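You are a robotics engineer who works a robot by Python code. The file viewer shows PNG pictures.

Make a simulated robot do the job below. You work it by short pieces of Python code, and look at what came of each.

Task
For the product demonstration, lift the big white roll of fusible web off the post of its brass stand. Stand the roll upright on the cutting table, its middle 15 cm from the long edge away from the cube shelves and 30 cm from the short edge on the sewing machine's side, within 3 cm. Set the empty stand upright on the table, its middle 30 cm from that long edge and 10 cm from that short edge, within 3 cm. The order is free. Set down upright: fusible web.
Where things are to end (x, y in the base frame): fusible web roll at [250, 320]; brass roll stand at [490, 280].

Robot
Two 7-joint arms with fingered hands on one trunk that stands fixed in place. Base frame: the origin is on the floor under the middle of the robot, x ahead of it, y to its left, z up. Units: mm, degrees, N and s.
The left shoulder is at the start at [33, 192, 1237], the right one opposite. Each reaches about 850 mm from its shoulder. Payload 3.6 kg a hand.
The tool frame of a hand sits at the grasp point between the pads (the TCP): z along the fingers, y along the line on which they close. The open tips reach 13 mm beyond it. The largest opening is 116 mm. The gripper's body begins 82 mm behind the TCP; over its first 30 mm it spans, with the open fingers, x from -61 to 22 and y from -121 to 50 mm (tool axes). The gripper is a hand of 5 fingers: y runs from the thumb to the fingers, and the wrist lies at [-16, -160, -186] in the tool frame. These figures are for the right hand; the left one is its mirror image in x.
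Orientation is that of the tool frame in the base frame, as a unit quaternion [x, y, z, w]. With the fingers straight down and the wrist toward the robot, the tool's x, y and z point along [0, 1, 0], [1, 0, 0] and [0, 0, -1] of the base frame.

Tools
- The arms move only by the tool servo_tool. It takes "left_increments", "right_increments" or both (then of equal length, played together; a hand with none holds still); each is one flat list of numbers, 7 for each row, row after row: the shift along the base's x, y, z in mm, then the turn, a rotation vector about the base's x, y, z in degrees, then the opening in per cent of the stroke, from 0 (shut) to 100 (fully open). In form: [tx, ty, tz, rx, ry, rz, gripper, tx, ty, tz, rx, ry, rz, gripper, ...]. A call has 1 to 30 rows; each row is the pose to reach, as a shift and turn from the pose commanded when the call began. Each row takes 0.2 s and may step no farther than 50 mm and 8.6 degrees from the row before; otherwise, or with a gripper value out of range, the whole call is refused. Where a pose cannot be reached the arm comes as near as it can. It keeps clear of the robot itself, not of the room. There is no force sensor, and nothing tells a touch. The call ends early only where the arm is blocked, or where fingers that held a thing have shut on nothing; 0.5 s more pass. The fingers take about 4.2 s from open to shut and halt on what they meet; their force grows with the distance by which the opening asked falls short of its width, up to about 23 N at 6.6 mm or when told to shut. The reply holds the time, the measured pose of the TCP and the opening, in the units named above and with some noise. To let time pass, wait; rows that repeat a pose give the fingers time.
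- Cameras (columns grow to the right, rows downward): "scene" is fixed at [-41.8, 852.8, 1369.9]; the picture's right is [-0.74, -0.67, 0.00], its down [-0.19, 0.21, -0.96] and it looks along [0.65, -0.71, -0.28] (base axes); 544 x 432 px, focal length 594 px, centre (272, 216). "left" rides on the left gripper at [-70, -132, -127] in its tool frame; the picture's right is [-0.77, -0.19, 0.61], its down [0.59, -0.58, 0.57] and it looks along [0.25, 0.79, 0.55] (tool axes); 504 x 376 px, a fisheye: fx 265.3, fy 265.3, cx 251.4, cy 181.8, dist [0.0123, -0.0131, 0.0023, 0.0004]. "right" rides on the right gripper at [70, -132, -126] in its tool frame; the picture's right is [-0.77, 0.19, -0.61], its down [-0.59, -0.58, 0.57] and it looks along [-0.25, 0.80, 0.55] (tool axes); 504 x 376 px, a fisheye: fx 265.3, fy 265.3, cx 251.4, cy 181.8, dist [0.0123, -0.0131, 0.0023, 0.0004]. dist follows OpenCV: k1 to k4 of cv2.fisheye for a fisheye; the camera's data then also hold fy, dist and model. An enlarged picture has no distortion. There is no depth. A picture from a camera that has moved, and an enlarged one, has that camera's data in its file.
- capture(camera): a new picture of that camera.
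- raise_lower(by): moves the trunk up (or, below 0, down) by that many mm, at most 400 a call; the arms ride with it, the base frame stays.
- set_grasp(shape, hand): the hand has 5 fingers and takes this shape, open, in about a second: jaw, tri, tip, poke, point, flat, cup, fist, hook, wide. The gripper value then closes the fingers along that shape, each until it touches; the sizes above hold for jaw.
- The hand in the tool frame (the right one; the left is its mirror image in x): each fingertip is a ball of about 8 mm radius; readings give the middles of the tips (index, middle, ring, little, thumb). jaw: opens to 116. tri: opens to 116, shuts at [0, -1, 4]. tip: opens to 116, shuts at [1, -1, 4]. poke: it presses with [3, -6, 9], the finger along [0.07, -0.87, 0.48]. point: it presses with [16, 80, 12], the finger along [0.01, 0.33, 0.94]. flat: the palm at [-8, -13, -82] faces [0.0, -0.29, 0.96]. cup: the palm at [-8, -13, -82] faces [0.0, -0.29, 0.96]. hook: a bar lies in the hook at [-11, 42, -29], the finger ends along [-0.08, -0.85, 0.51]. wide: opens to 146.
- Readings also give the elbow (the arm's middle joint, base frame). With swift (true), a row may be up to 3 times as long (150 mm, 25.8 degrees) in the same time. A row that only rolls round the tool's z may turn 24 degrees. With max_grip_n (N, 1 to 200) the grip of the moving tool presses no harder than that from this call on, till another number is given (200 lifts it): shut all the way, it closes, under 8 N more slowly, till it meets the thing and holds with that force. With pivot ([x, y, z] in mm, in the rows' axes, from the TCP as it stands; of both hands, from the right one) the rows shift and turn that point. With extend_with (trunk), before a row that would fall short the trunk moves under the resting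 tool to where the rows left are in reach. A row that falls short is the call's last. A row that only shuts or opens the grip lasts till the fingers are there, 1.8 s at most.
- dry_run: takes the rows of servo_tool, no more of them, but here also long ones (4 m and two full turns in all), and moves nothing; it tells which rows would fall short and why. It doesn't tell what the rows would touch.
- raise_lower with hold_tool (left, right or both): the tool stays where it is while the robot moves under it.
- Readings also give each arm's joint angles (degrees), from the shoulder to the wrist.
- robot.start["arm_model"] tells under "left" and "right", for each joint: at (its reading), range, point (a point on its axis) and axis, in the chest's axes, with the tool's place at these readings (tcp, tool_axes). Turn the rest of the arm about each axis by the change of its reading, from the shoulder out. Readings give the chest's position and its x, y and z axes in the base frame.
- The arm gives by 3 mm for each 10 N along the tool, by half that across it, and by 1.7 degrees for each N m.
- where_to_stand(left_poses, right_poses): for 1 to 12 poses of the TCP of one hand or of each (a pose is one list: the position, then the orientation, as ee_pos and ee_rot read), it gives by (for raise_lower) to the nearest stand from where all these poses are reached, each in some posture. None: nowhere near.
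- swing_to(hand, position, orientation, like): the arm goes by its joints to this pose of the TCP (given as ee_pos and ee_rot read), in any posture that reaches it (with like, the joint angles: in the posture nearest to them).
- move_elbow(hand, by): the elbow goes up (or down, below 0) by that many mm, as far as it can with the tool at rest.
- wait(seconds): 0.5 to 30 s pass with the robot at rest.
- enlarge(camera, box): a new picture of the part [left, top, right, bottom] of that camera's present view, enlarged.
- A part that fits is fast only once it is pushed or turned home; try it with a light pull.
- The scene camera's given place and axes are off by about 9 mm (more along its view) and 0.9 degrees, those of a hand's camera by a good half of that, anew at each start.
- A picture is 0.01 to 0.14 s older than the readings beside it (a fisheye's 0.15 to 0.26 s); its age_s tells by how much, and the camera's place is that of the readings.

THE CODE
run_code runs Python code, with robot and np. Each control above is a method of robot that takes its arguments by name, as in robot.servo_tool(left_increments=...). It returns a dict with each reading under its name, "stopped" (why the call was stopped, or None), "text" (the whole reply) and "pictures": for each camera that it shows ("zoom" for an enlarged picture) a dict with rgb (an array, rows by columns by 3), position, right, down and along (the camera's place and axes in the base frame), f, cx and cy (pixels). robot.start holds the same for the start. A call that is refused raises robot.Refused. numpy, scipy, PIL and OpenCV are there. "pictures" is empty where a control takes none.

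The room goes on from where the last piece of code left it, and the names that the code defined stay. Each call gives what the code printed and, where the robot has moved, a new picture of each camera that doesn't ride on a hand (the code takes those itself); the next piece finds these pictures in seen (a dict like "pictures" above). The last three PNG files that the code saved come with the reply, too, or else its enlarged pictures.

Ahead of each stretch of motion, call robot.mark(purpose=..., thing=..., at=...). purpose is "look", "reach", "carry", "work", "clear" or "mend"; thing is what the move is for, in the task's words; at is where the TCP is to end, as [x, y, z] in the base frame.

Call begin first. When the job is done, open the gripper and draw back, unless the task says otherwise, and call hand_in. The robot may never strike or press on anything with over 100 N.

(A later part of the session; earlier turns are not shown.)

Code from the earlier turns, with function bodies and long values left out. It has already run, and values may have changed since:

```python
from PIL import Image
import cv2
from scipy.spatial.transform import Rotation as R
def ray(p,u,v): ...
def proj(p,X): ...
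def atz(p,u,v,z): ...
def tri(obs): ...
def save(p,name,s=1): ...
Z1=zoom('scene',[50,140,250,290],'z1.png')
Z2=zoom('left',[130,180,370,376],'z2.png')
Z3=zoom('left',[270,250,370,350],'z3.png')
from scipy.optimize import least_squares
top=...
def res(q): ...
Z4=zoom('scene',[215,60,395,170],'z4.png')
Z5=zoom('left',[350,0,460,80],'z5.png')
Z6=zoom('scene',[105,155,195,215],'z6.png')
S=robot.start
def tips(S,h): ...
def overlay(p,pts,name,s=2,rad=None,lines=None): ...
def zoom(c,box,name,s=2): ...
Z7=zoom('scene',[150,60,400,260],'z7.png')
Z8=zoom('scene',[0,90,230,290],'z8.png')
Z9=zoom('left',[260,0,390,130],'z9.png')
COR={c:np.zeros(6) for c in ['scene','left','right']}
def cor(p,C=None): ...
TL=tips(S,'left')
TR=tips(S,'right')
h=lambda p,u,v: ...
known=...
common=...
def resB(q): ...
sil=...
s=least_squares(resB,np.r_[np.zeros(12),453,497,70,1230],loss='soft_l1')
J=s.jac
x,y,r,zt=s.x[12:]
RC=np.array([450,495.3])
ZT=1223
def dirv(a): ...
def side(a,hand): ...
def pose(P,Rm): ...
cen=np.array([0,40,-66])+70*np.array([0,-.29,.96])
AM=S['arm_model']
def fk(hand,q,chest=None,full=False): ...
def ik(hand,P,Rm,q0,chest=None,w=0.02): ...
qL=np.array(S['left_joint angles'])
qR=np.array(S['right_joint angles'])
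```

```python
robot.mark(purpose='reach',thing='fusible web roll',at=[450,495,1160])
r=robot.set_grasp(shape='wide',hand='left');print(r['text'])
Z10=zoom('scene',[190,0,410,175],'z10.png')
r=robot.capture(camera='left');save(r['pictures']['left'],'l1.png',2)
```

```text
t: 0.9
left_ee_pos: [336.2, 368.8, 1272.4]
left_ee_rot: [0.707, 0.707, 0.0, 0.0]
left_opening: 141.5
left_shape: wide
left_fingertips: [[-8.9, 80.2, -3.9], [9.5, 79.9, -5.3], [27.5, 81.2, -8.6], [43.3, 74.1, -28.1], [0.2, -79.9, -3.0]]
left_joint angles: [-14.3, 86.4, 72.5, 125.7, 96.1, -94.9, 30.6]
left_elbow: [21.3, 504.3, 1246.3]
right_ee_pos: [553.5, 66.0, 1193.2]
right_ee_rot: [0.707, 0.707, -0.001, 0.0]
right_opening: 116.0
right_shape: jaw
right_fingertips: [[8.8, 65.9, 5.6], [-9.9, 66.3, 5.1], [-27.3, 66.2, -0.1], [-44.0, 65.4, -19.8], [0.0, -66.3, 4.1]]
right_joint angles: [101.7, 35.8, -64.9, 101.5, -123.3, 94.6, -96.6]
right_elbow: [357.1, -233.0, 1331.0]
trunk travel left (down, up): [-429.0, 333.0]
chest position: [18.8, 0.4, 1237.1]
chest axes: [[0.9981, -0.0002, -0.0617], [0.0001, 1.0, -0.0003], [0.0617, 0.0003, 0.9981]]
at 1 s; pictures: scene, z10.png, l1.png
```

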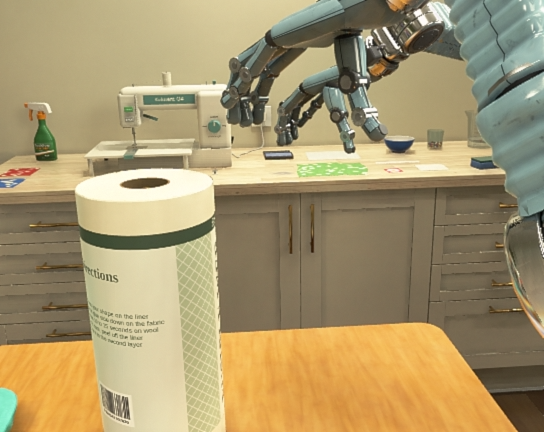

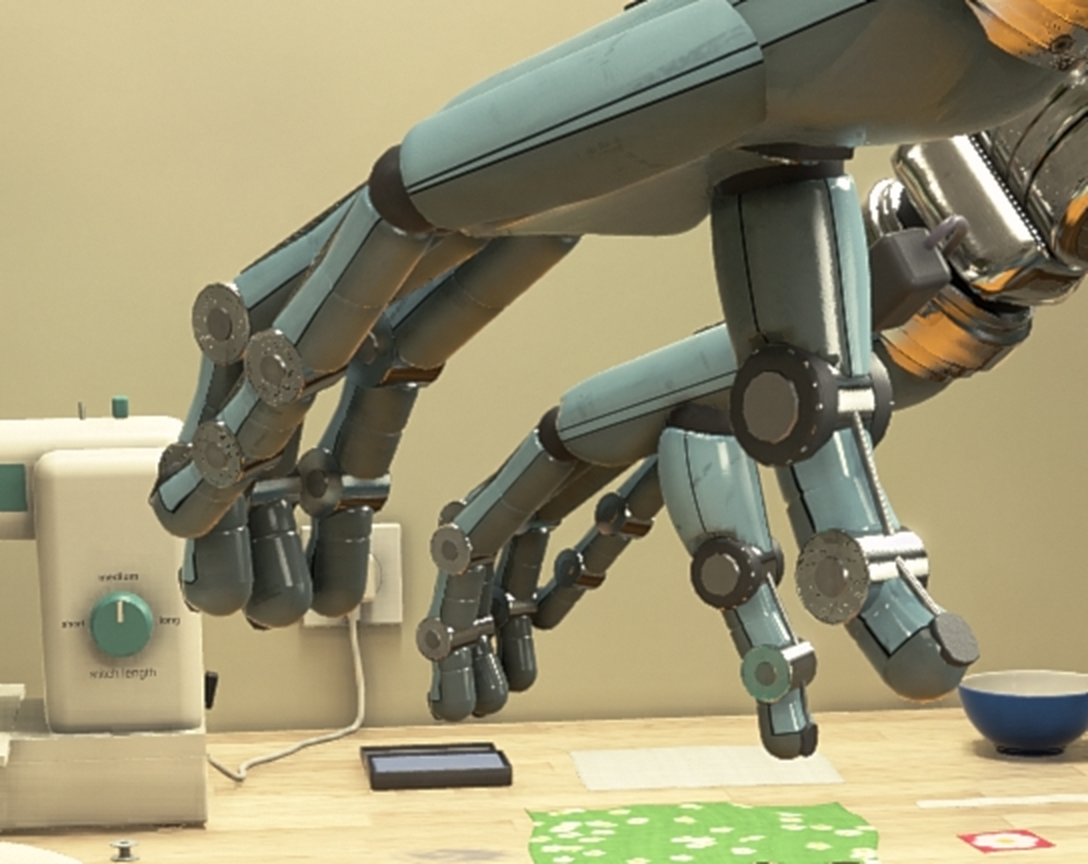

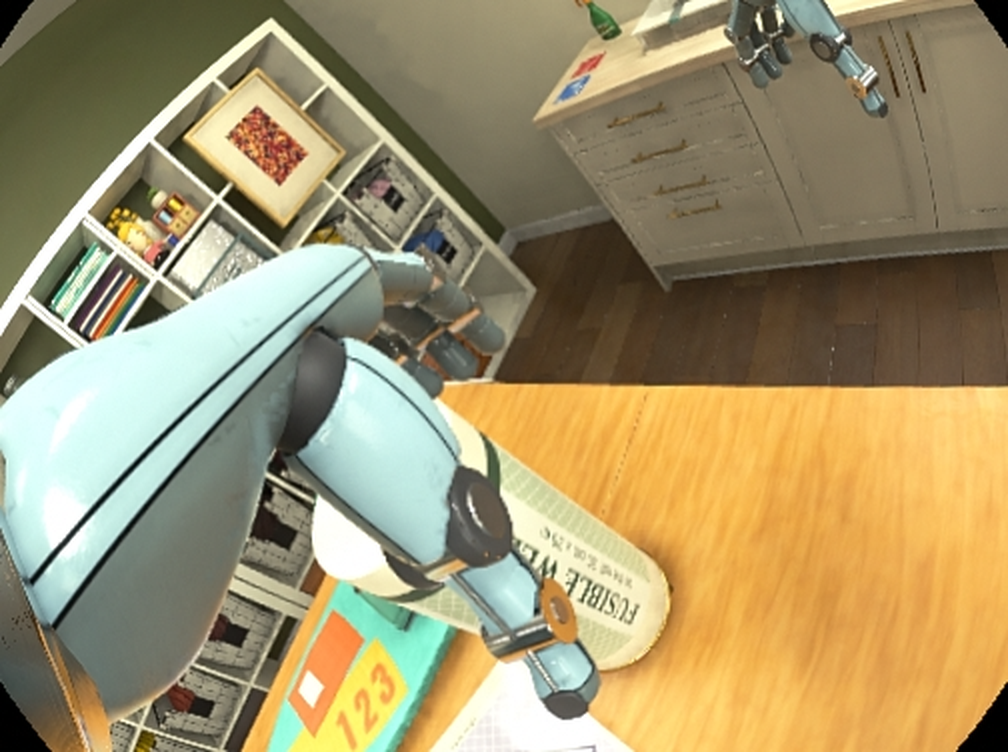

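```python
S1=r
def totool(p,u,v,xt,St=S1,hand='left'):
    p=cor(p);Rm=R.from_quat(St[hand+'_ee_rot']);o=Rm.inv().apply(p['position']-np.array(St[hand+'_ee_pos']));d=Rm.inv().apply(ray(p,u,v))
    return o+d*(xt-o[0])/d[0]
for nm,u,v,xt in [('thumb tip',920,655,0),('thumb IP',868,572,0),('thumb MCP',810,402,0),('thumb base',785,185,0),('thumb mid',797,280,0),('thumb prox',828,490,0),
  ('idx tip',337,592,-9),('idx DIP',348,487,-9),('idx PIP',395,355,-9),('idx base',520,240,-9),('little tip',190,505,43),('little DIP',238,452,43),('little PIP',298,365,43),('little base',410,195,43)]:
    print(nm,totool(Z10,u/2,v/2,xt))
print(Z10['f'], S1['left_opening'],S1['left_fingertips'])
```

```text
Traceback (most recent call last):
  File "code11", line 8, in <module>
    print(nm,totool(Z10,u/2,v/2,xt))
             ~~~~~~^^^^^^^^^^^^^^^^
  File "code11", line 4, in totool
    p=cor(p);Rm=R.from_quat(St[hand+'_ee_rot']);o=Rm.inv().apply(p['position']-np.array(St[hand+'_ee_pos']));d=Rm.inv().apply(ray(p,u,v))
                            ~~^^^^^^^^^^^^^^^^
KeyError: 'left_ee_rot'
at 1 s; pictures: none, as the robot has not moved
```

```python
S1={'left_ee_pos':[336.1,368.9,1272.4],'left_ee_rot':[0.707,0.707,0,0]}
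for nm,u,v,xt in [('thumb tip',920,655,0),('thumb IP',868,572,0),('thumb MCP',810,402,0),('thumb base',785,185,0),('thumb mid',797,280,0),('thumb prox',828,490,0),
  ('idx tip',337,592,-9),('idx DIP',348,487,-9),('idx PIP',395,355,-9),('idx base',520,240,-9),('little tip',190,505,43),('little DIP',238,452,43),('little PIP',298,365,43),('little base',410,195,43)]:
    print(nm,totool(Z10,u/2,v/2,xt,S1), totool(Z10,u/2,v/2,xt-8,S1))
print(Z10['f'],(TL[4]-Z10['position'])@Z10['along']/Z10['f']/2)
Z11=zoom('left',[150,110,330,376],'z11.png')
```

```text
thumb tip [  0.   -81.43  -4.35] [ -8.   -76.61  -2.85]
thumb IP [  0.   -69.23 -19.34] [ -8.   -64.21 -18.09]
thumb MCP [  0.   -55.06 -51.  ] [ -8.   -49.8  -50.26]
thumb base [  0.   -48.3  -91.24] [ -8.   -42.94 -91.16]
thumb mid [  0.   -51.48 -73.76] [ -8.   -46.16 -73.39]
thumb prox [  0.   -59.65 -34.46] [ -8.   -54.47 -33.46]
idx tip [-9.   78.09 -3.05] [-17.    85.39  -1.56]
idx DIP [ -9.    73.95 -26.99] [-17.    81.19 -25.88]
idx PIP [ -9.    59.15 -56.37] [-17.    66.14 -55.74]
idx base [ -9.    23.79 -80.74] [-17.    30.21 -80.5 ]
little tip [ 43.    72.3  -27.95] [ 35.    80.35 -26.73]
little DIP [ 43.    57.57 -39.7 ] [ 35.    65.35 -38.7 ]
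little PIP [ 43.    39.82 -57.85] [ 35.    47.29 -57.17]
little base [ 43.     9.11 -90.62] [ 35.    16.02 -90.52]
1465.0 0.19574364505119457
at 1 s; pictures: z11.png
```

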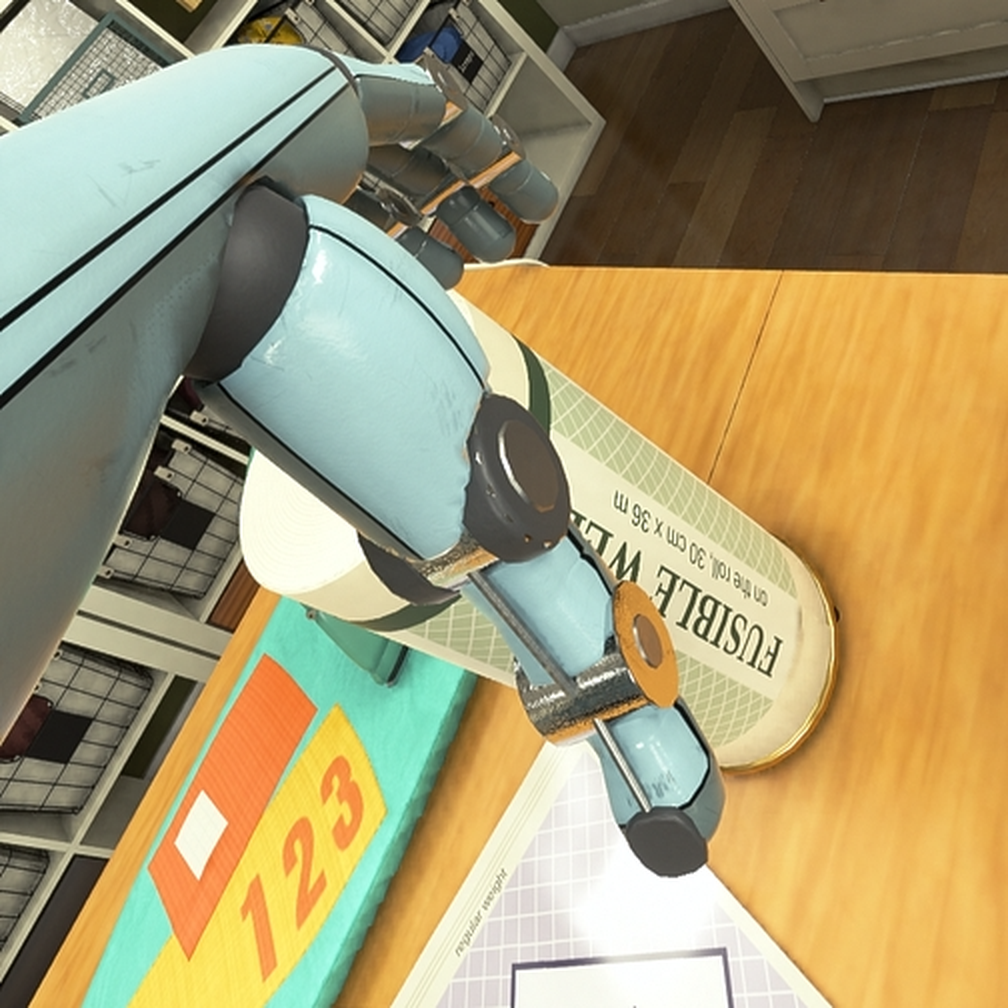

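```python
for nm,u,v,z in [('green a',388,685,915),('green b',308,610,915),('green c',408,650,915),('mat',478,675,900),('mat',320,900,900),('mat far',283,598,915),('pack corner',548,745,915),('pack',660,830,915)]:
    print(nm,atz(cor(Z11),u/2,v/2,z))
for u,v in [(530,612),(305,960),(930,1000)]: print(atz(cor(Z2),u/2,v/2,912))
print(atz(cor(P0_left),632/2,750/2,912))
# top view
def topview(p,z,name,x0=100,x1=900,y0=100,y1=1000):
    xs,ys=np.meshgrid(np.arange(x1,x0,-1.),np.arange(y1,y0,-1.),indexing='ij')
    uv=proj(cor(p),np.c_[xs.ravel(),ys.ravel(),np.full(xs.size,z)]).astype(np.float32)
    im=cv2.remap(p['rgb'],uv[:,0].reshape(xs.shape),uv[:,1].reshape(xs.shape),cv2.INTER_CUBIC)
    for (x,y,r) in [(450,495,70),(250,320,70),(490,280,76)]: cv2.circle(im,(int(y1-y),int(x1-x)),r,(255,0,0),1)
    Image.fromarray(im).save(name)
topview(P0_left,900,'tv.png')
Z12=zoom('right',[0,0,110,110],'z12.png')
```

```text
green a [544.82 781.98 915.  ]
green b [660.67 885.06 915.  ]
green c [562.61 758.5  915.  ]
mat [520.39 701.02 900.  ]
mat [432.34 870.74 900.  ]
mat far [692.74 923.78 915.  ]
pack corner [441.68 636.94 915.  ]
pack [369.79 570.09 915.  ]
[440.11 619.22 912.  ]
[328.38 822.14 912.  ]
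[233.79 467.07 912.  ]
[292.46 516.3  912.  ]
at 1 s; pictures: tv.png, z12.png
```

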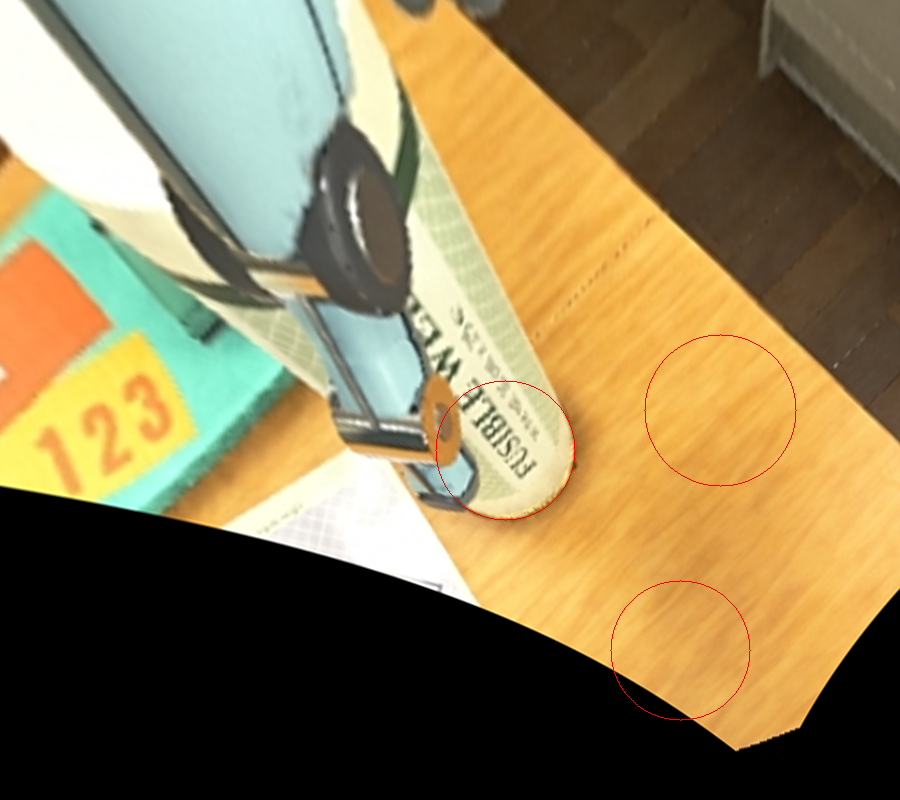

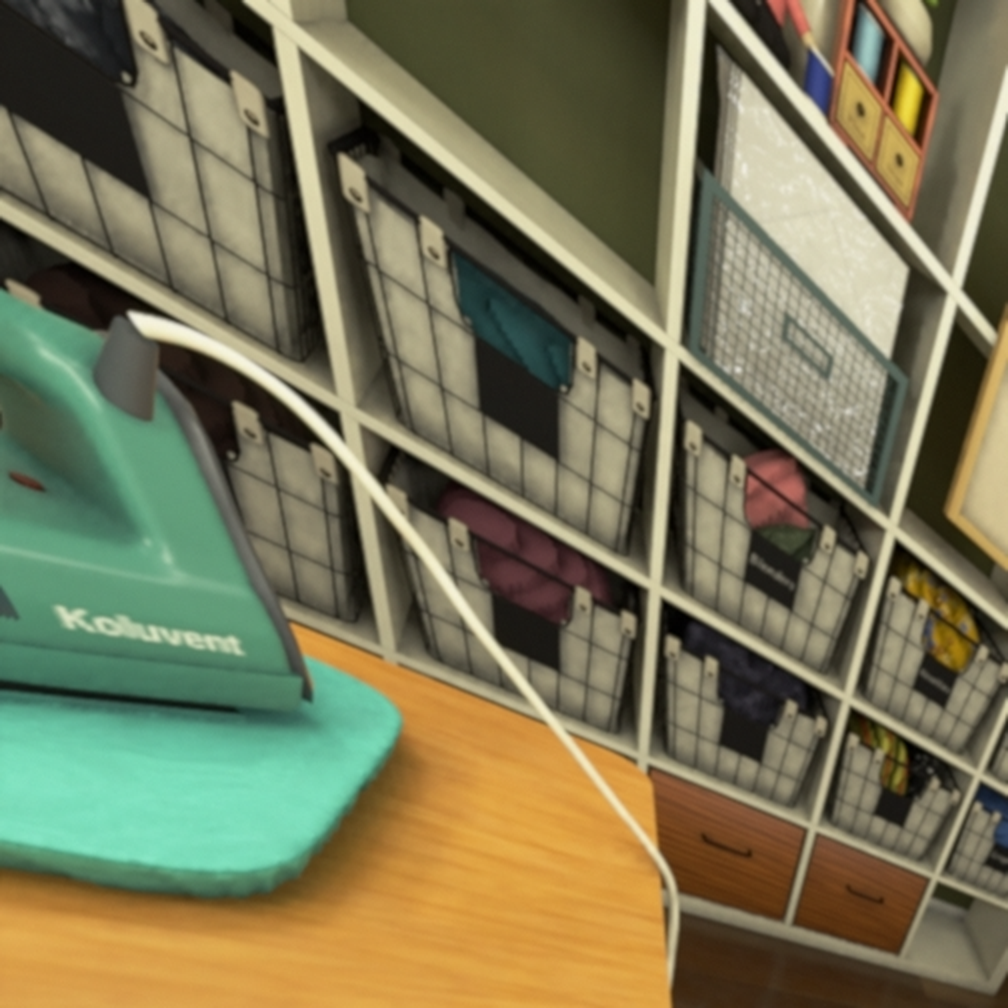

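```python
from scipy.spatial.transform import Slerp
from math import comb
CMD={'left':[np.array([336.1,368.9,1272.4]),R.from_quat([0.70711,0.70711,0,0])]}
def bez(pts,t):
    n=len(pts)-1;return sum(comb(n,i)*(1-t)**(n-i)*t**i*np.array(p,float) for i,p in enumerate(pts))
def ease(t,a=0.25):
    v=1/(1-a)
    if t<a: return v*t*t/(2*a)
    if t>1-a: return 1-v*(1-t)**2/(2*a)
    return v*(t-a/2)
def rows(path,hand='left'):
    P0,R0=CMD[hand];out=[];pp,pr=P0,R0;mx=[0,0]
    for P,Rm,g in path:
        out+=list(P-P0)+list(np.degrees((Rm*R0.inv()).as_rotvec()))+[g]
        mx=[max(mx[0],np.linalg.norm(P-pp)),max(mx[1],np.degrees((Rm*pr.inv()).magnitude()))];pp,pr=P,Rm
    print('rows',len(path),'max step',np.round(mx,1))
    return [float(v) for v in out]
def go(path,hand='left',**kw):
    global LAST
    r=robot.servo_tool(**{hand+'_increments':rows(path,hand)},**kw);LAST=r
    if r['stopped'] is None: CMD[hand]=[np.array(path[-1][0],float),path[-1][1]]
    else: CMD[hand]=[np.array(r[hand+'_ee_pos']),R.from_quat(r[hand+'_ee_rot'])]
    print('stopped',r['stopped']);print('\n'.join(l for l in r['text'].split('\n') if not l.startswith('right' if hand=='left' else 'left')))
    print('err',np.array(r[hand+'_ee_pos'])-path[-1][0],np.degrees((R.from_quat(r[hand+'_ee_rot'])*path[-1][1].inv()).as_rotvec()))
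    return r
HP=np.array([[-9,81,-4,8],[10,81,-5,8],[27.5,82,-9,8],[43,74,-28,7],[0,-81,-4,9],[0,-69,-19,10],[0,-60,-35,10],[0,-55,-51,12],[-9,75,-27,8],[-9,60,-56,8],[43,58,-40,7],[43,41,-58,7],[50,10,-90,11],[50,-60,-110,15],[8,-13,-92,10]])
def clear(P,Rm,c=RC,zt=ZT,rad=70):
    W=P+Rm.apply(HP[:,:3]);dr=np.hypot(W[:,0]-c[0],W[:,1]-c[1])-rad;dz=W[:,2]-zt
    d=np.where((dr>0)&(dz>0),np.hypot(dr,dz),np.maximum(dr,dz))-HP[:,3];return round(d.min(),1),int(d.argmin())
A=-50;RG=side(A,'left');ZG=1172
PG=np.r_[RC,ZG]-RG.apply([0,3,15]);PRE=PG-RG.apply([0,-2,45])
print(PG,PRE,clear(PG,RG),clear(PRE,RG))
P0,R0=CMD['left'];sl=Slerp([0,1],R.concatenate([R0,RG]))
N=18
path=[]
q=qL.copy()
for i in range(1,N+1):
    t=ease(i/N,0.2)
    P=bez([P0,[345,430,1330],[350,600,1345],PRE+[-30,36,20],PRE],t);Rm=sl(ease(min(1,i/(N-3)),0.15))
    path.append((P,Rm,100));q,e=ik('left',P,Rm,q);print(i,P,clear(P,Rm),q,round(e,1))
print(robot.dry_run(left_increments=rows(path))['text'])
for a in [-60,-70,-80]:
    Rm=side(a,'left');P=np.array([250,320,1150])-Rm.apply([0,3,15]);qq,e=ik('left',P,Rm,q);print(a,qq,e,fk('left',qq,full=True)[2][[3,5]])
```

```text
[ 438.06  504.86 1172.  ] [ 410.67  540.62 1172.  ] (np.float64(-0.4), 5) (np.float64(24.4), 0)
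1 [ 336.44  371.32 1274.6 ] (np.float64(60.0), 2) [-26.85  86.91  80.82 124.8   97.89 -88.99  30.02] 0.0
2 [ 337.45  379.23 1280.88] (np.float64(61.9), 2) [-27.11  85.03  81.48 122.84  98.79 -87.67  30.72] 0.0
3 [ 339.09  394.28 1290.17] (np.float64(67.7), 2) [-26.52  82.3   81.63 119.52  99.94 -86.12  31.46] 0.0
4 [ 341.38  417.44 1300.08] (np.float64(76.4), 2) [-25.71  79.85  81.39 114.71 101.11 -84.68  31.08] 0.0
5 [ 344.02  443.39 1306.51] (np.float64(81.1), 2) [-24.6   77.5   80.54 109.69 102.14 -83.1   30.56] 0.0
6 [ 347.02  469.26 1308.5 ] (np.float64(80.8), 2) [-23.13  75.08  79.14 105.06 102.97 -81.33  30.36] 0.0
7 [ 350.52  493.64 1305.9 ] (np.float64(75.4), 2) [-21.26  72.45  77.32 101.12 103.54 -79.39  30.61] 0.0
8 [ 354.61  515.35 1298.84] (np.float64(65.7), 2) [-19.05  69.41  75.27  98.09 103.72 -77.3   31.44] 0.0
9 [ 359.34  533.5  1287.65] (np.float64(56.6), 2) [-16.58  65.79  73.19  96.16 103.4  -75.09  32.9 ] 0.0
10 [ 364.74  547.47 1272.93] (np.float64(50.0), 2) [-13.99  61.5   71.26  95.39 102.49 -72.76  35.  ] 0.0
11 [ 370.82  556.91 1255.5 ] (np.float64(45.6), 1) [-11.45  56.53  69.58  95.74 100.99 -70.29  37.68] 0.0
12 [ 377.54  561.73 1236.43] (np.float64(42.4), 1) [ -9.06  50.97  68.14  97.07  98.95 -67.64  40.88] 0.0
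13 [ 384.82  562.12 1217.01] (np.float64(41.0), 0) [ -6.89  45.04  66.87  99.16  96.46 -64.82  44.46] 0.0
14 [ 392.59  558.54 1198.79] (np.float64(39.6), 0) [ -5.26  40.13  65.55 100.99  94.2  -62.56  46.55] 0.0
15 [ 400.29  552.1  1184.19] (np.float64(34.4), 0) [ -4.31  37.13  64.16 102.12  92.64 -61.22  46.61] 0.0
16 [ 406.04  546.02 1176.21] (np.float64(29.0), 0) [ -3.88  35.78  63.08 102.84  91.68 -60.52  46.22] 0.0
17 [ 409.51  542.   1172.84] (np.float64(25.6), 0) [ -3.67  35.11  62.41 103.39  91.05 -60.05  46.27] 0.0
18 [ 410.67  540.62 1172.  ] (np.float64(24.4), 0) [ -3.61  34.92  62.19 103.6   90.84 -59.88  46.34] 0.0
rows 18 max step [26.9  7.6]
every row is in reach
left fingertips at the last pose, as now bent (base frame): [[469.0, 595.0, 1181.0], [469.0, 595.0, 1162.0], [467.0, 599.0, 1144.0], [449.0, 609.0, 1128.0], [347.0, 491.0, 1172.0]]
-60 [-30.44   2.09  71.07 143.17 113.33 -67.17  41.71] 0.07348684116215952 [[-136.41  219.51  974.15]
 [   8.1   412.89 1133.76]]
-70 [-25.95   9.55  71.   135.57 118.04 -74.95  40.61] 0.031445281965936975 [[-115.56  262.77  969.97]
 [  27.88  453.42 1133.79]]
-80 [-23.69  17.17  67.99 127.9  123.08 -80.21  38.02] 0.01089496681478171 [[-101.38  303.51  976.54]
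 [  54.41  489.94 1133.8 ]]
at 1 s; pictures: scene
```

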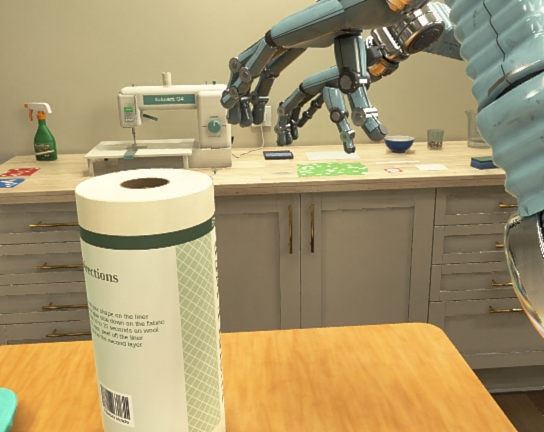

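```python
path=[]
for i in range(1,N+1):
    t=ease(i/N,0.2)
    P=bez([P0,[345,440,1305],[350,595,1330],PRE+[-28,33,20],PRE],t);Rm=sl(ease(min(1,i/(N-3)),0.15))
    path.append((P,Rm,100))
print([clear(p,r_)[0] for p,r_,g in path])
assert min(clear(p,r_)[0] for p,r_,g in path)>20
robot.mark(purpose='reach',thing='fusible web roll',at=[float(v) for v in PG])
r=go(path);S2=r
def cap(c,name):
    p=robot.capture(camera=c)['pictures'][c];p['cam']=c;save(p,name,2);return p
L2=cap('left','l2.png');Z13=zoom('scene',[0,120,320,375],'z13.png')
```

```text
[np.float64(59.0), np.float64(58.2), np.float64(60.4), np.float64(65.6), np.float64(67.9), np.float64(66.6), np.float64(61.2), np.float64(52.5), np.float64(46.0), np.float64(42.9), np.float64(39.9), np.float64(39.6), np.float64(38.8), np.float64(38.1), np.float64(33.5), np.float64(28.6), np.float64(25.5), np.float64(24.4)]
rows 18 max step [26.4  7.6]
stopped None
t: 5.0
left_ee_pos: [410.8, 541.4, 1171.8]
left_ee_rot: [0.298, 0.64, -0.299, 0.641]
left_opening: 142.5
left_shape: wide
left_fingertips: [[-9.1, 80.8, -5.4], [10.1, 80.7, -4.6], [27.6, 81.8, -9.0], [44.3, 75.0, -27.8], [0.2, -79.9, -3.0]]
left_joint angles: [-1.8, 33.9, 63.6, 103.8, 89.4, -62.2, 46.5]
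left_elbow: [27.4, 389.3, 992.8]
left joints allow a turn about the tool's z of: [80.0, -100.0]
trunk travel left (down, up): [-429.0, 333.0]
chest position: [17.8, 1.3, 1237.3]
chest axes: [[0.9981, 0.0, -0.062], [0.0, 1.0, -0.0003], [0.062, 0.0003, 0.9981]]
err [ 0.13  0.78 -0.2 ] [-0.11 -0.04  0.02]
at 5 s; pictures: scene, l2.png, z13.png
```

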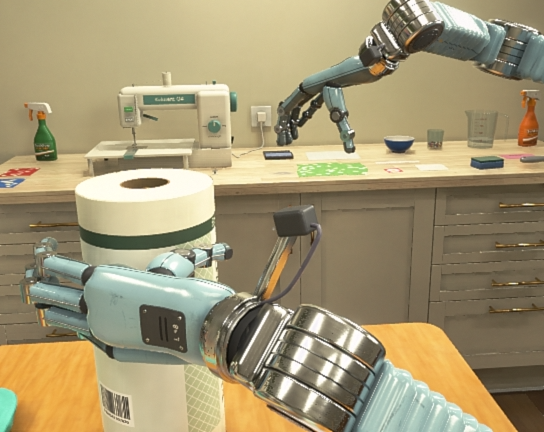

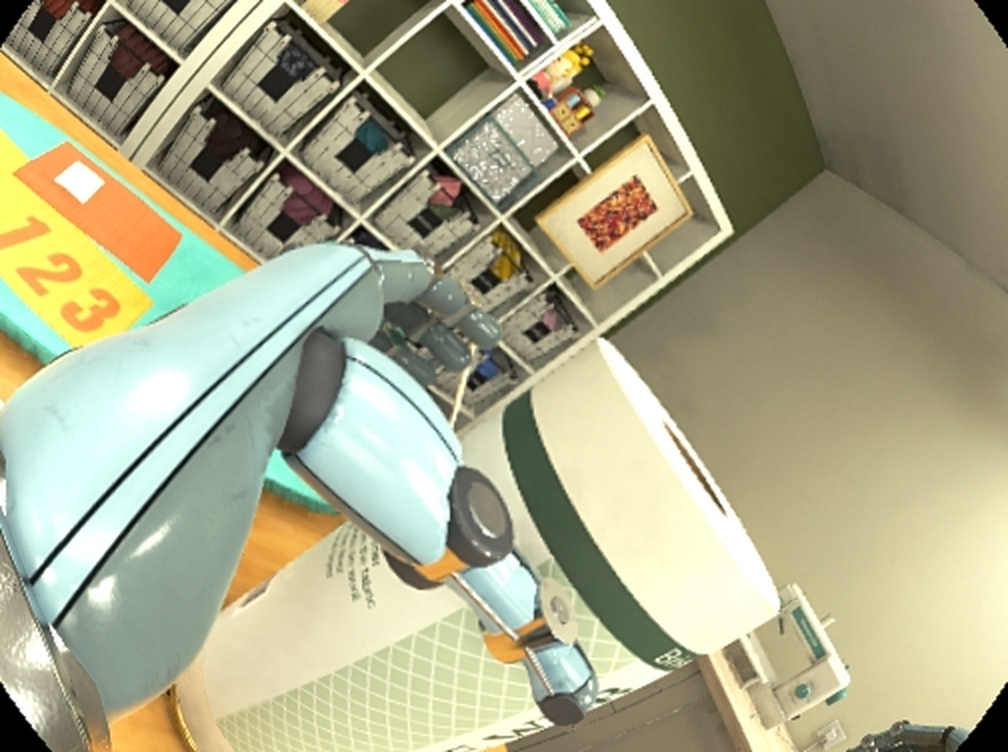

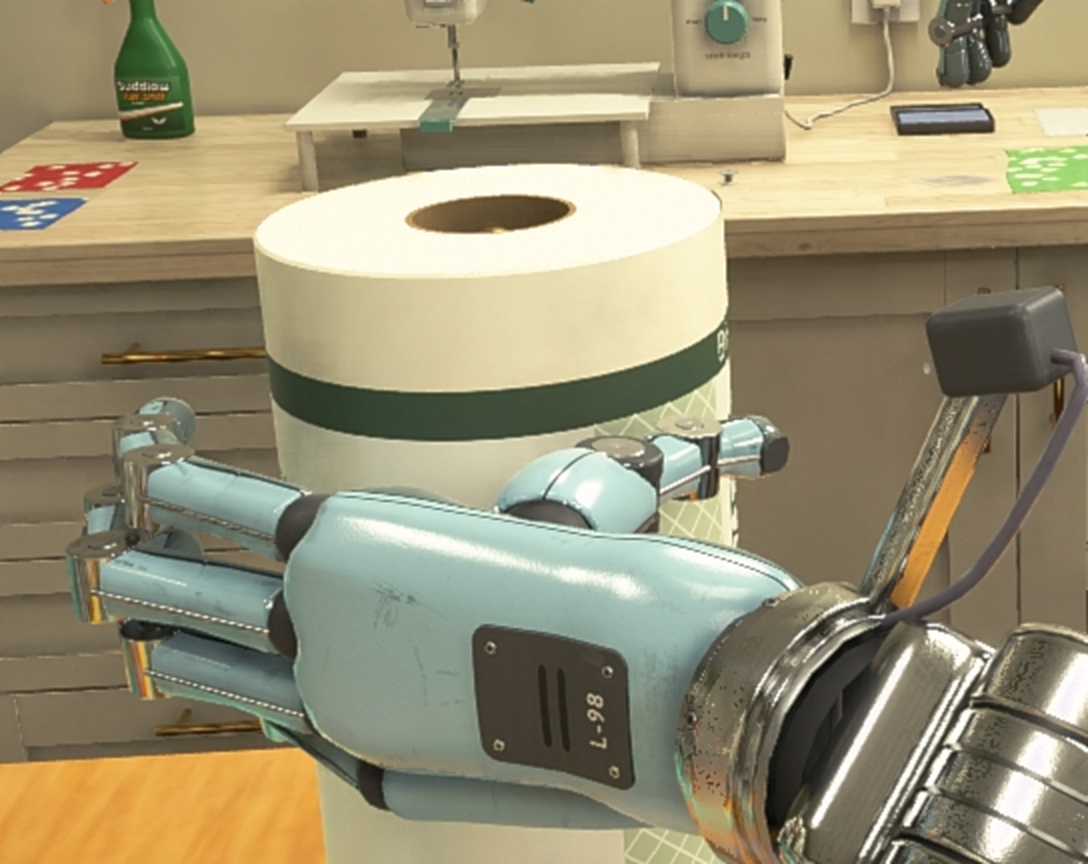

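```python
def circ(c,z,r,n=60):
    t=np.linspace(0,2*np.pi,n);return np.c_[c[0]+r*np.cos(t),c[1]+r*np.sin(t),np.full(n,z)]
T=tips(S2,'left')
overlay(cor(L2),T,'o1.png',rad=8,lines=[circ(RC,ZT,69.7),circ(RC,1172,69.7),circ(RC,923,69.7)])
overlay(cor(Z13),T,'o2.png',rad=8,lines=[circ(RC,ZT,69.7),circ(RC,1172,69.7)])
def silres(obs,c,r):
    o=[]
    for p,u,v in obs:
        p=cor(p);d=ray(p,u,v);n=np.array([-d[1],d[0]]);n/=np.linalg.norm(n);o.append(abs(n@(np.array(c)-p['position'][:2]))-r)
    return np.array(o)
ob=[h(L2,595,340),h(L2,528,390),h(L2,470,428),h(L2,300,558),h(L2,775,615),h(L2,698,657),h(L2,620,700),h(Z13,254,240),h(Z13,272,390),h(Z13,722,205),h(Z13,729,360)]
s=least_squares(lambda q:silres(ob,q[:2],q[2]),[450,495,70]);print(s.x,s.fun)
```

```text
[455.4  490.65  70.83] [ 0.1   0.09  1.8  -1.44  0.57 -0.27  1.68 -0.21 -0.27 -0.96 -1.09]
at 5 s; pictures: o1.png, o2.png
```

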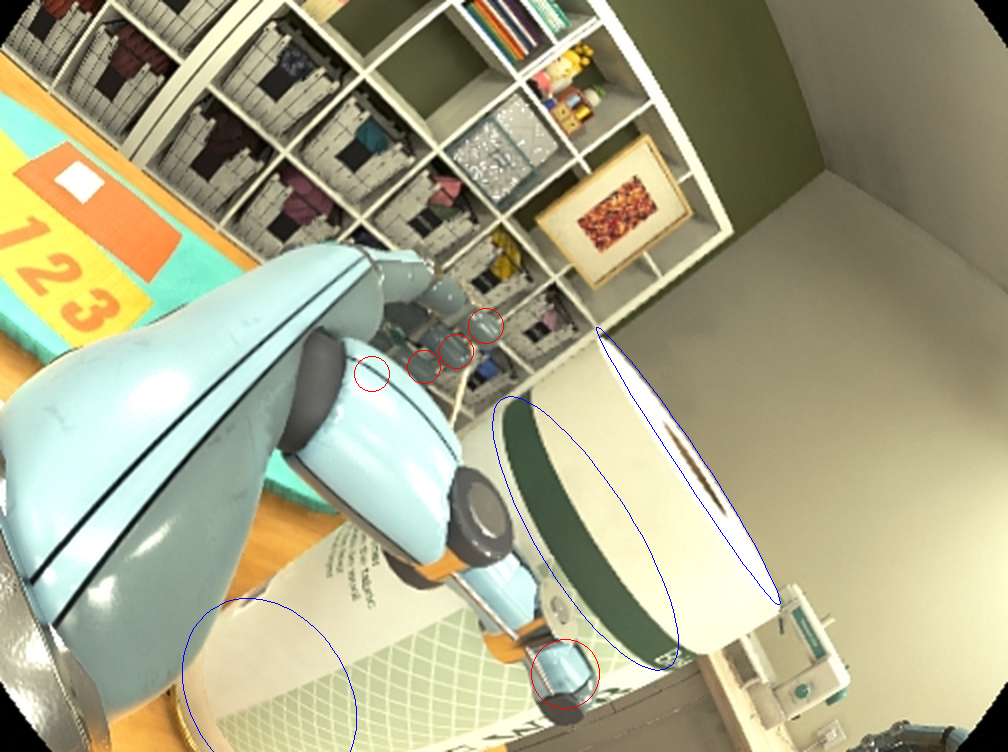

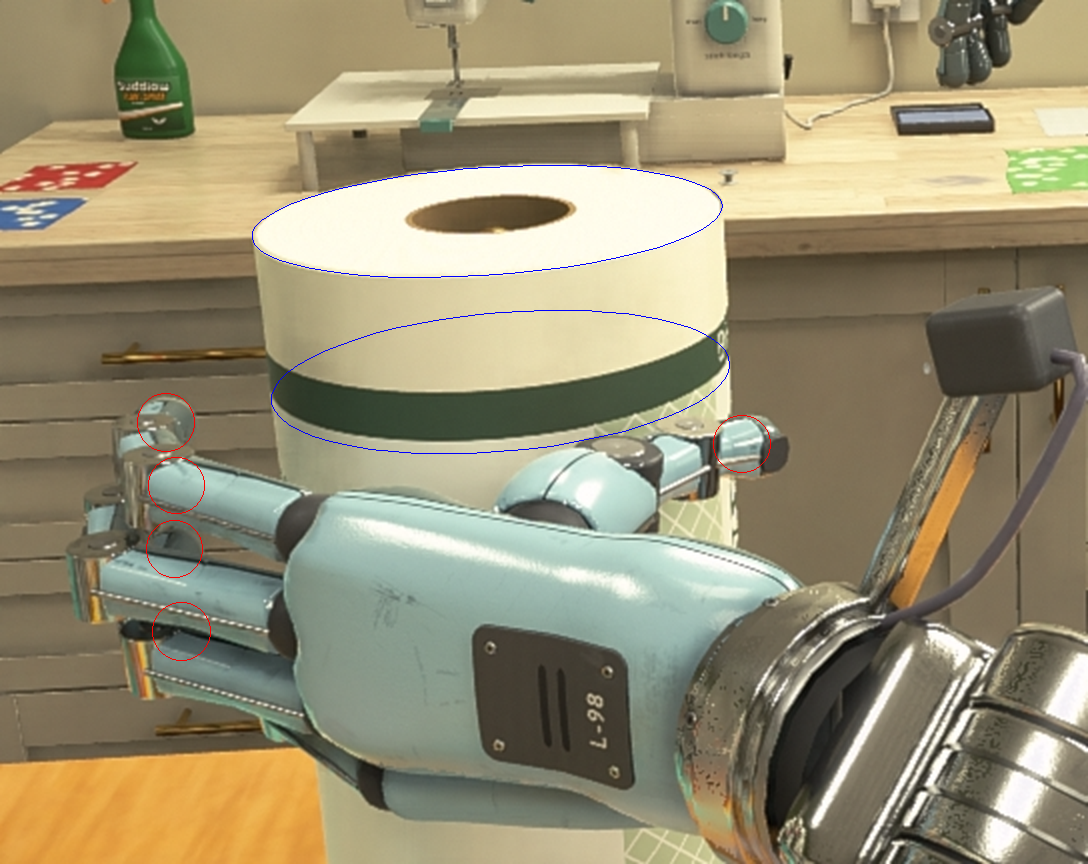

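```python
sil+= [h(L2,595,340),h(L2,528,390),h(L2,300,558),h(L2,775,615),h(L2,698,657),h(Z13,254,240),h(Z13,272,390),h(Z13,722,205),h(Z13,729,360)]
known+=[(h(Z13,168,424),T[0]),(h(L2,485,332),T[0]),(h(L2,454,355),T[1])]
common+=[[h(Z8,925,155),h(L2,803,691)]]
s=least_squares(resB,np.r_[COR['scene'],COR['left'],453,493,70,1223],loss='soft_l1');print(np.round(s.x,2));print(np.round(s.fun,1))
J=s.jac;print(np.round(np.sqrt(np.diag(np.linalg.inv(J.T@J))),2))
COR['scene']=s.x[:6];COR['left']=s.x[6:12];RC=s.x[12:14];RAD=s.x[14];ZT=s.x[15]
print(R.from_quat(S2['left_ee_rot']).inv().apply(np.r_[RC,1172]-S2['left_ee_pos']))
# thumb and finger outline in the tool frame, seen from above
for nm,u,v,xt in [('thumb IP cap',690,427,-12),('thumb MCP cap',618,445,-14),('idx PIP cap',160,455,-18),('idx DIP cap',146,420,-17)]:
    print(nm,totool(Z13,u/2,v/2,xt,S2))
def tri_tool(obs):
    A_=np.zeros((3,3));b=np.zeros(3)
    for (p,u,v),St in obs:
        p=cor(p);Rm=R.from_quat(St['left_ee_rot']);o=Rm.inv().apply(p['position']-np.array(St['left_ee_pos']));d=Rm.inv().apply(ray(p,u,v));M=np.eye(3)-np.outer(d,d);A_+=M;b+=M@o
    return np.linalg.solve(A_,b)
print(tri_tool([(h(Z13,690,427),S2),(h(L2,560,607),S2)]),tri_tool([(h(Z13,618,445),S2),(h(L2,487,512),S2)]))
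```

```text
[  -6.85    2.59    2.59   -0.84    1.1     1.51   -3.35   -2.89    6.67    0.18   -0.29    0.25  452.01  493.61   69.22 1223.03]
[-1.1  0.4  0.3 -1.4  1.8  2.5 -1.  -0.8  1.1  0.5 -0.8  0.7  0.4  0.6 -1.2  0.   0.3 -1.2 -0.  -0.   0.  -0.  -0.2  0.7  0.4  0.   1.  -0.6 -0.5 -0.1  0.3
  0.4 -0.6  0.2  0.2 -0.2 -0.2 -0.  -0.8  0.5  0.2  0.7 -0.5 -0.8 -0.1  0.2  0.3 -0.  -0.1  0.  -0.3 -0.2 -0.2 -0.1  0.4 -0.8  1.4  0.1 -0.4 -0.  -0.4 -0.9
 -1.1 -0.3 -1.3 -1.4 -0.5 -0.4 -0.9 -0.4  0.9 -1.  -0.   0.6  0.3 -0.8  0.3 -0.3  0.1  0.2  0.9  0.8 -0.2 -0.   0.3  0.  -1.3 -0.6 -0.3  0.5 -0.1  0.6  0.4
 -0.7 -0.1  0.1  0.7  0.2  0.3 -0.2  0.4  0.6 -0.6  0.3  0.5 -1.1 -0.2 -0.  -0.1 -0.4 -0.3 -1.1  0.3 -0.7 -0.2 -0.1  0.2 -0.   0.   0.7  0.7  0.3 -0.3  0.2
  0.4  1.3  0.2 -0.7]
[1.65 1.13 2.59 0.07 0.11 0.1  0.94 0.82 1.26 0.11 0.15 0.09 1.28 0.53 0.34 0.71]
[-0.08  0.83 63.1 ]
thumb IP cap [-12.   -67.37 -19.98]
thumb MCP cap [-14.   -50.98 -38.4 ]
idx PIP cap [-18.    63.44 -51.43]
idx DIP cap [-17.    78.53 -21.77]
[-12.21 -67.17 -19.38] [-16.84 -52.79 -47.56]
at 5 s; pictures: none, as the robot has not moved
```

```python
PG=PRE+RG.apply([0,-3.3,49.5])
robot.mark(purpose='reach',thing='fusible web roll',at=[float(v) for v in PG])
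path=[(PRE+(PG-PRE)*t,RG,100) for t in [0.15,0.42,0.68,0.86,0.96,1.0]]+[(PG,RG,78)]
r=go(path);S3=r
L3=cap('left','l3.png');Z14=zoom('scene',[0,120,320,375],'z14.png')
```

```text
rows 7 max step [13.4  0. ]
stopped None
t: 7.5
left_ee_pos: [439.1, 500.8, 1172.5]
left_ee_rot: [0.299, 0.639, -0.301, 0.642]
left_opening: 133.8
left_shape: wide
left_fingertips: [[-8.5, 72.4, 0.9], [10.2, 73.1, -0.4], [28.4, 71.5, -4.6], [43.4, 68.1, -21.1], [-0.3, -78.0, -2.6]]
left_joint angles: [-0.2, 31.2, 58.1, 110.4, 82.5, -58.5, 52.4]
left_elbow: [37.8, 375.4, 981.8]
left joints allow a turn about the tool's z of: [90.0, -110.0]
trunk travel left (down, up): [-429.0, 333.0]
chest position: [17.4, 1.4, 1237.3]
chest axes: [[0.9981, -0.0001, -0.0616], [0.0, 1.0, -0.0004], [0.0616, 0.0004, 0.9981]]
err [-0.86  0.22  0.5 ] [-0.25 -0.15 -0.2 ]
at 8 s; pictures: scene, l3.png, z14.png
```

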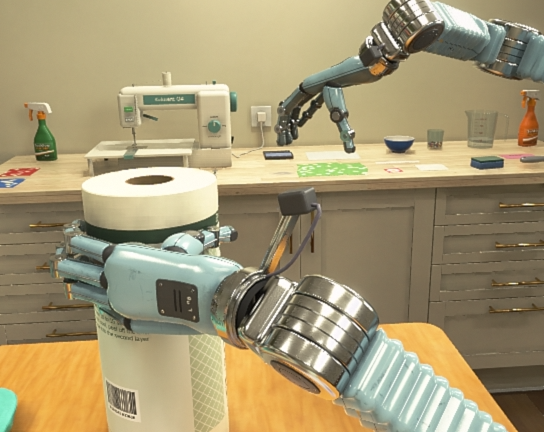

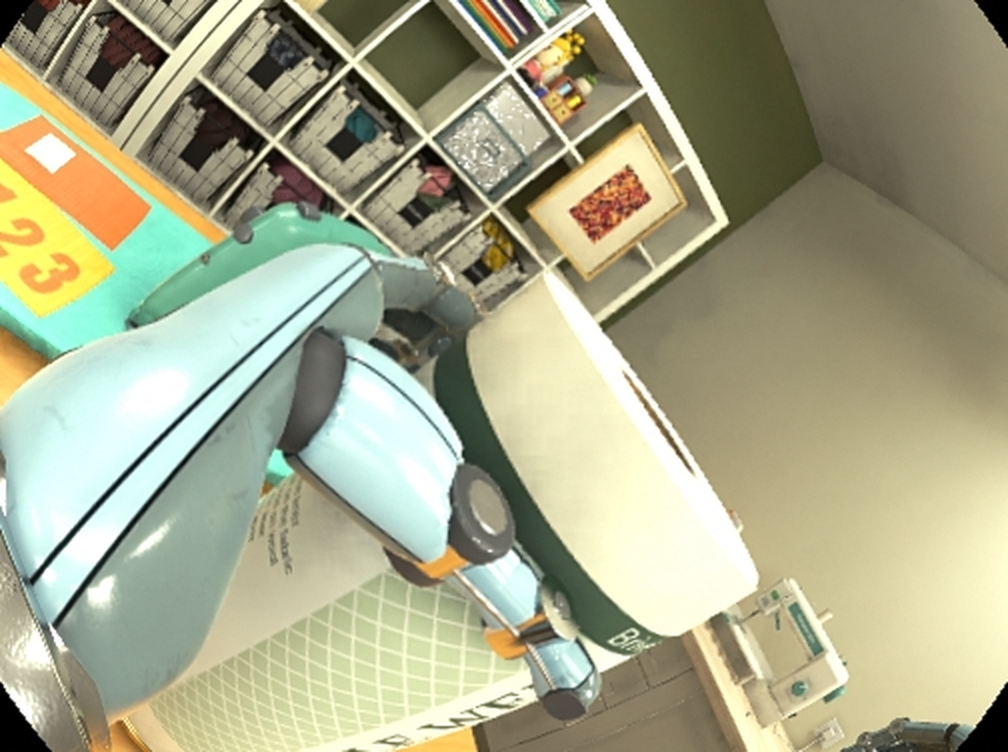

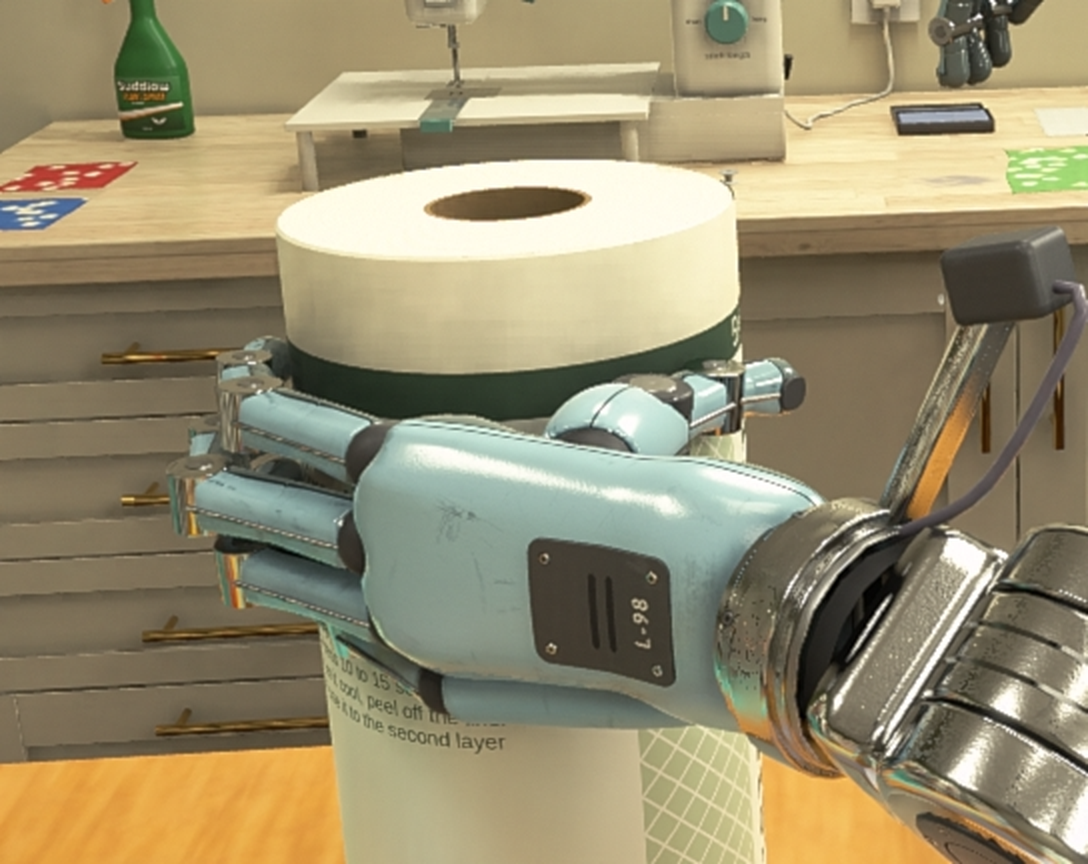

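```python
def fitroll(sil_,top_,x0):
    def f(q):
        c=q[:3];ax=np.array([q[3],q[4],1.]);ax/=np.linalg.norm(ax);o=[]
        for p,u,v in sil_:
            p=cor(p);d=ray(p,u,v);n=np.cross(d,ax);n/=np.linalg.norm(n);o.append(abs(n@(c-p['position']))-RAD)
        for p,u,v in top_:
            p=cor(p);d=ray(p,u,v);e1=np.cross(ax,[1,0,0]);e1/=np.linalg.norm(e1);e2=np.cross(ax,e1);t=np.linspace(0,2*np.pi,2000)
            W=c+RAD*(np.outer(np.cos(t),e1)+np.outer(np.sin(t),e2))-p['position'];dd=np.linalg.norm(np.cross(W,d),axis=1).min()
            X=p['position']+d*((c-p['position'])@ax)/(d@ax);o.append(dd*np.sign(np.linalg.norm(X-c)-RAD))
        return o
    s=least_squares(f,np.r_[x0,0,0],diff_step=None,x_scale=[1,1,1,.01,.01]);print('top centre',s.x[:3],'tilt deg',np.degrees(s.x[3:]),'res',np.round(s.fun,1));return s.x
q3=fitroll([h(Z14,276,228),h(Z14,287,340),h(Z14,345,850),h(Z14,735,197),h(Z14,741,340),h(Z14,763,850),h(L3,540,272),h(L3,470,333),h(L3,752,593),h(L3,677,637),h(L3,290,478)],
 [h(Z14,276,228),h(Z14,735,195),h(Z14,500,161),h(Z14,640,162),h(Z14,450,261),h(Z14,350,184),h(Z14,600,248)],[458,485,1223])
ax=np.array([q3[3],q3[4],1]);print('in tool',R.from_quat(S3['left_ee_rot']).inv().apply(q3[:3]-50*ax-S3['left_ee_pos']),'bottom',q3[:3]-300*ax)
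Z15=zoom('scene',[160,200,250,270],'z15.png');Z16=zoom('left',[200,220,340,376],'z16.png')
```

```text
top centre [ 455.96  483.62 1223.78] tilt deg [ 0.22 -0.53] res [-0.1  0.3 -0.1 -0.2 -0.3 -0.5  1.3 -0.5  0.6  0.9 -0.3  0.1 -0.2 -0.1 -0.1 -0.2 -0.4 -0.5]
in tool [-1.17  2.11 23.51] bottom [454.79 486.42 923.78]
at 8 s; pictures: z15.png, z16.png
```

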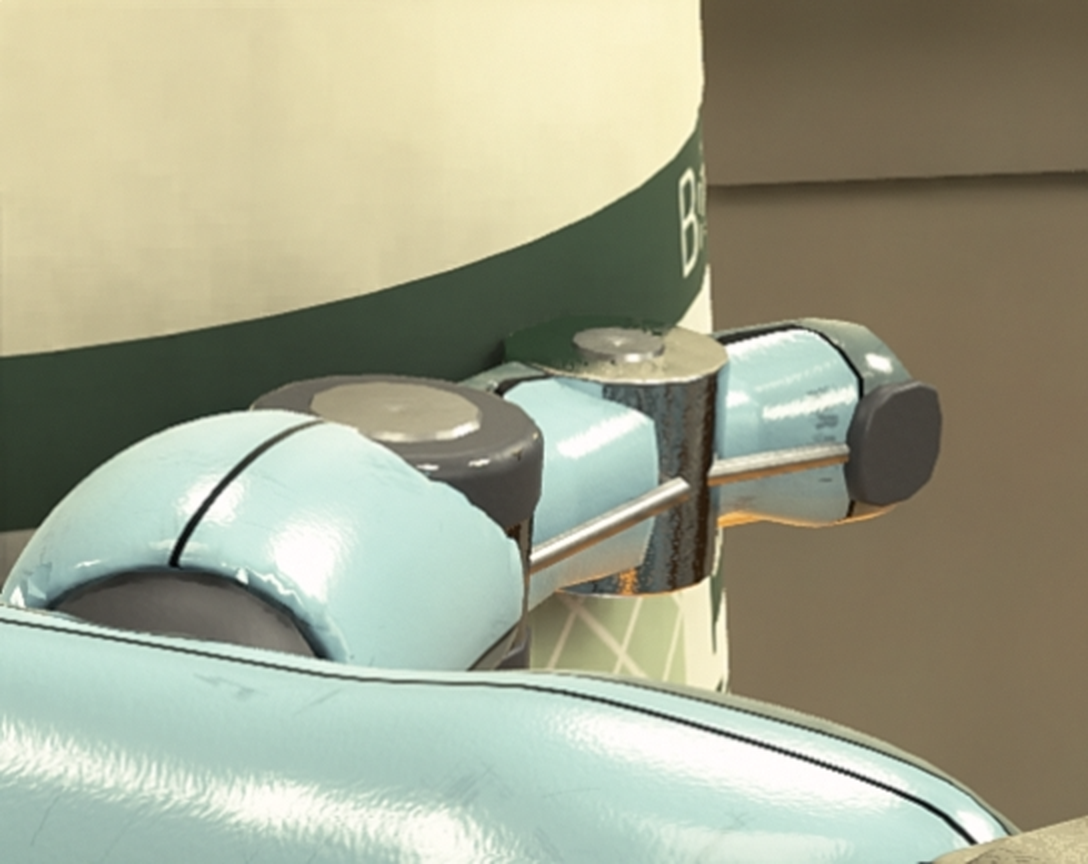

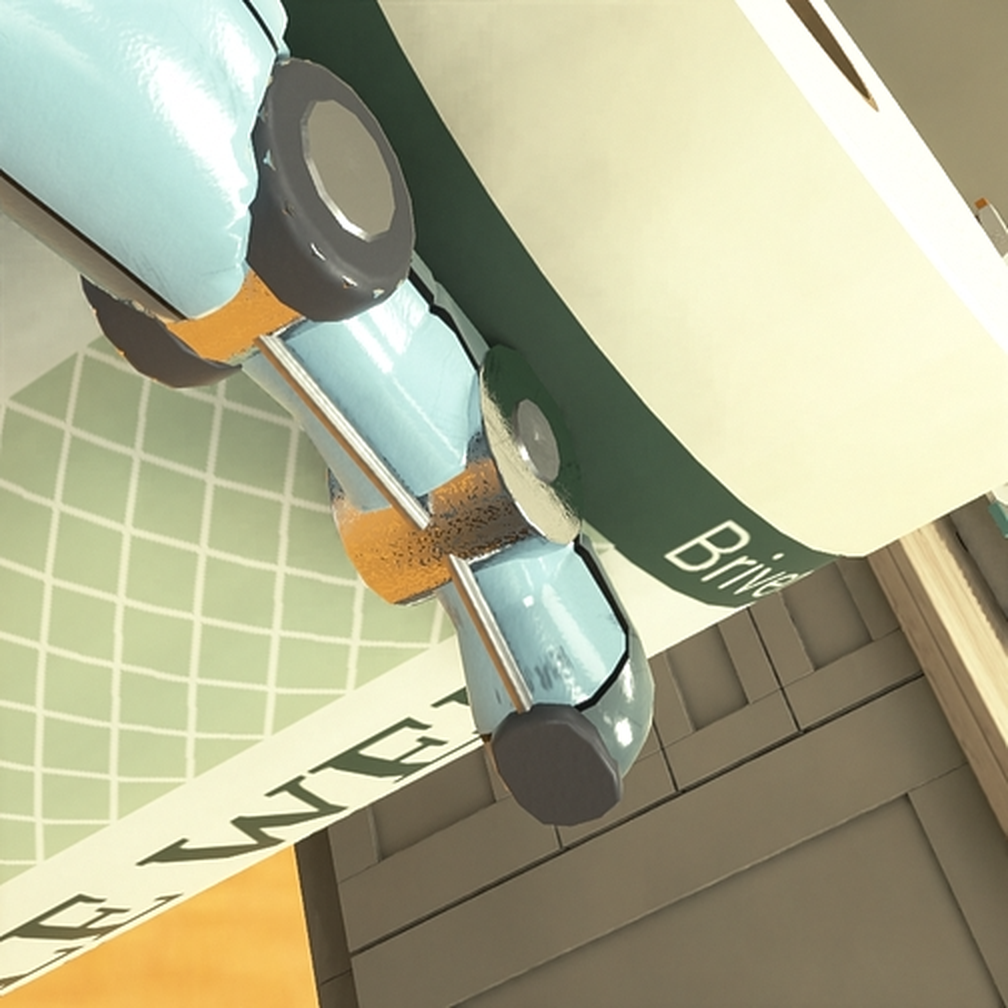

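```python
robot.mark(purpose='carry',thing='fusible web roll',at=[float(PG[0]),float(PG[1]),1495.])
P1=PG+np.array([-1,1.5,15])
r=go([(PG+(P1-PG)*t,RG,78) for t in [0.25,0.7,1.0]]);S4=r
L4=cap('left','l4.png');Z17=zoom('scene',[0,120,320,375],'z17.png')
```

```text
rows 3 max step [6.8 0. ]
stopped None
t: 8.7
left_ee_pos: [438.6, 502.0, 1186.8]
left_ee_rot: [0.3, 0.64, -0.3, 0.641]
left_opening: 133.4
left_shape: wide
left_fingertips: [[-9.0, 71.3, 0.5], [10.5, 72.4, 1.1], [27.7, 70.9, -3.7], [44.6, 68.2, -22.5], [1.1, -76.0, -1.7]]
left_joint angles: [-0.1, 33.0, 58.6, 111.0, 82.1, -59.1, 55.0]
left_elbow: [37.1, 384.1, 985.6]
left joints allow a turn about the tool's z of: [90.0, -100.0]
trunk travel left (down, up): [-429.0, 333.0]
chest position: [17.9, 1.8, 1237.3]
chest axes: [[0.9981, -0.0002, -0.062], [0.0001, 1.0, -0.0007], [0.062, 0.0007, 0.9981]]
err [-0.36 -0.08 -0.2 ] [-0.03 -0.07 -0.2 ]
at 9 s; pictures: scene, l4.png, z17.png
```

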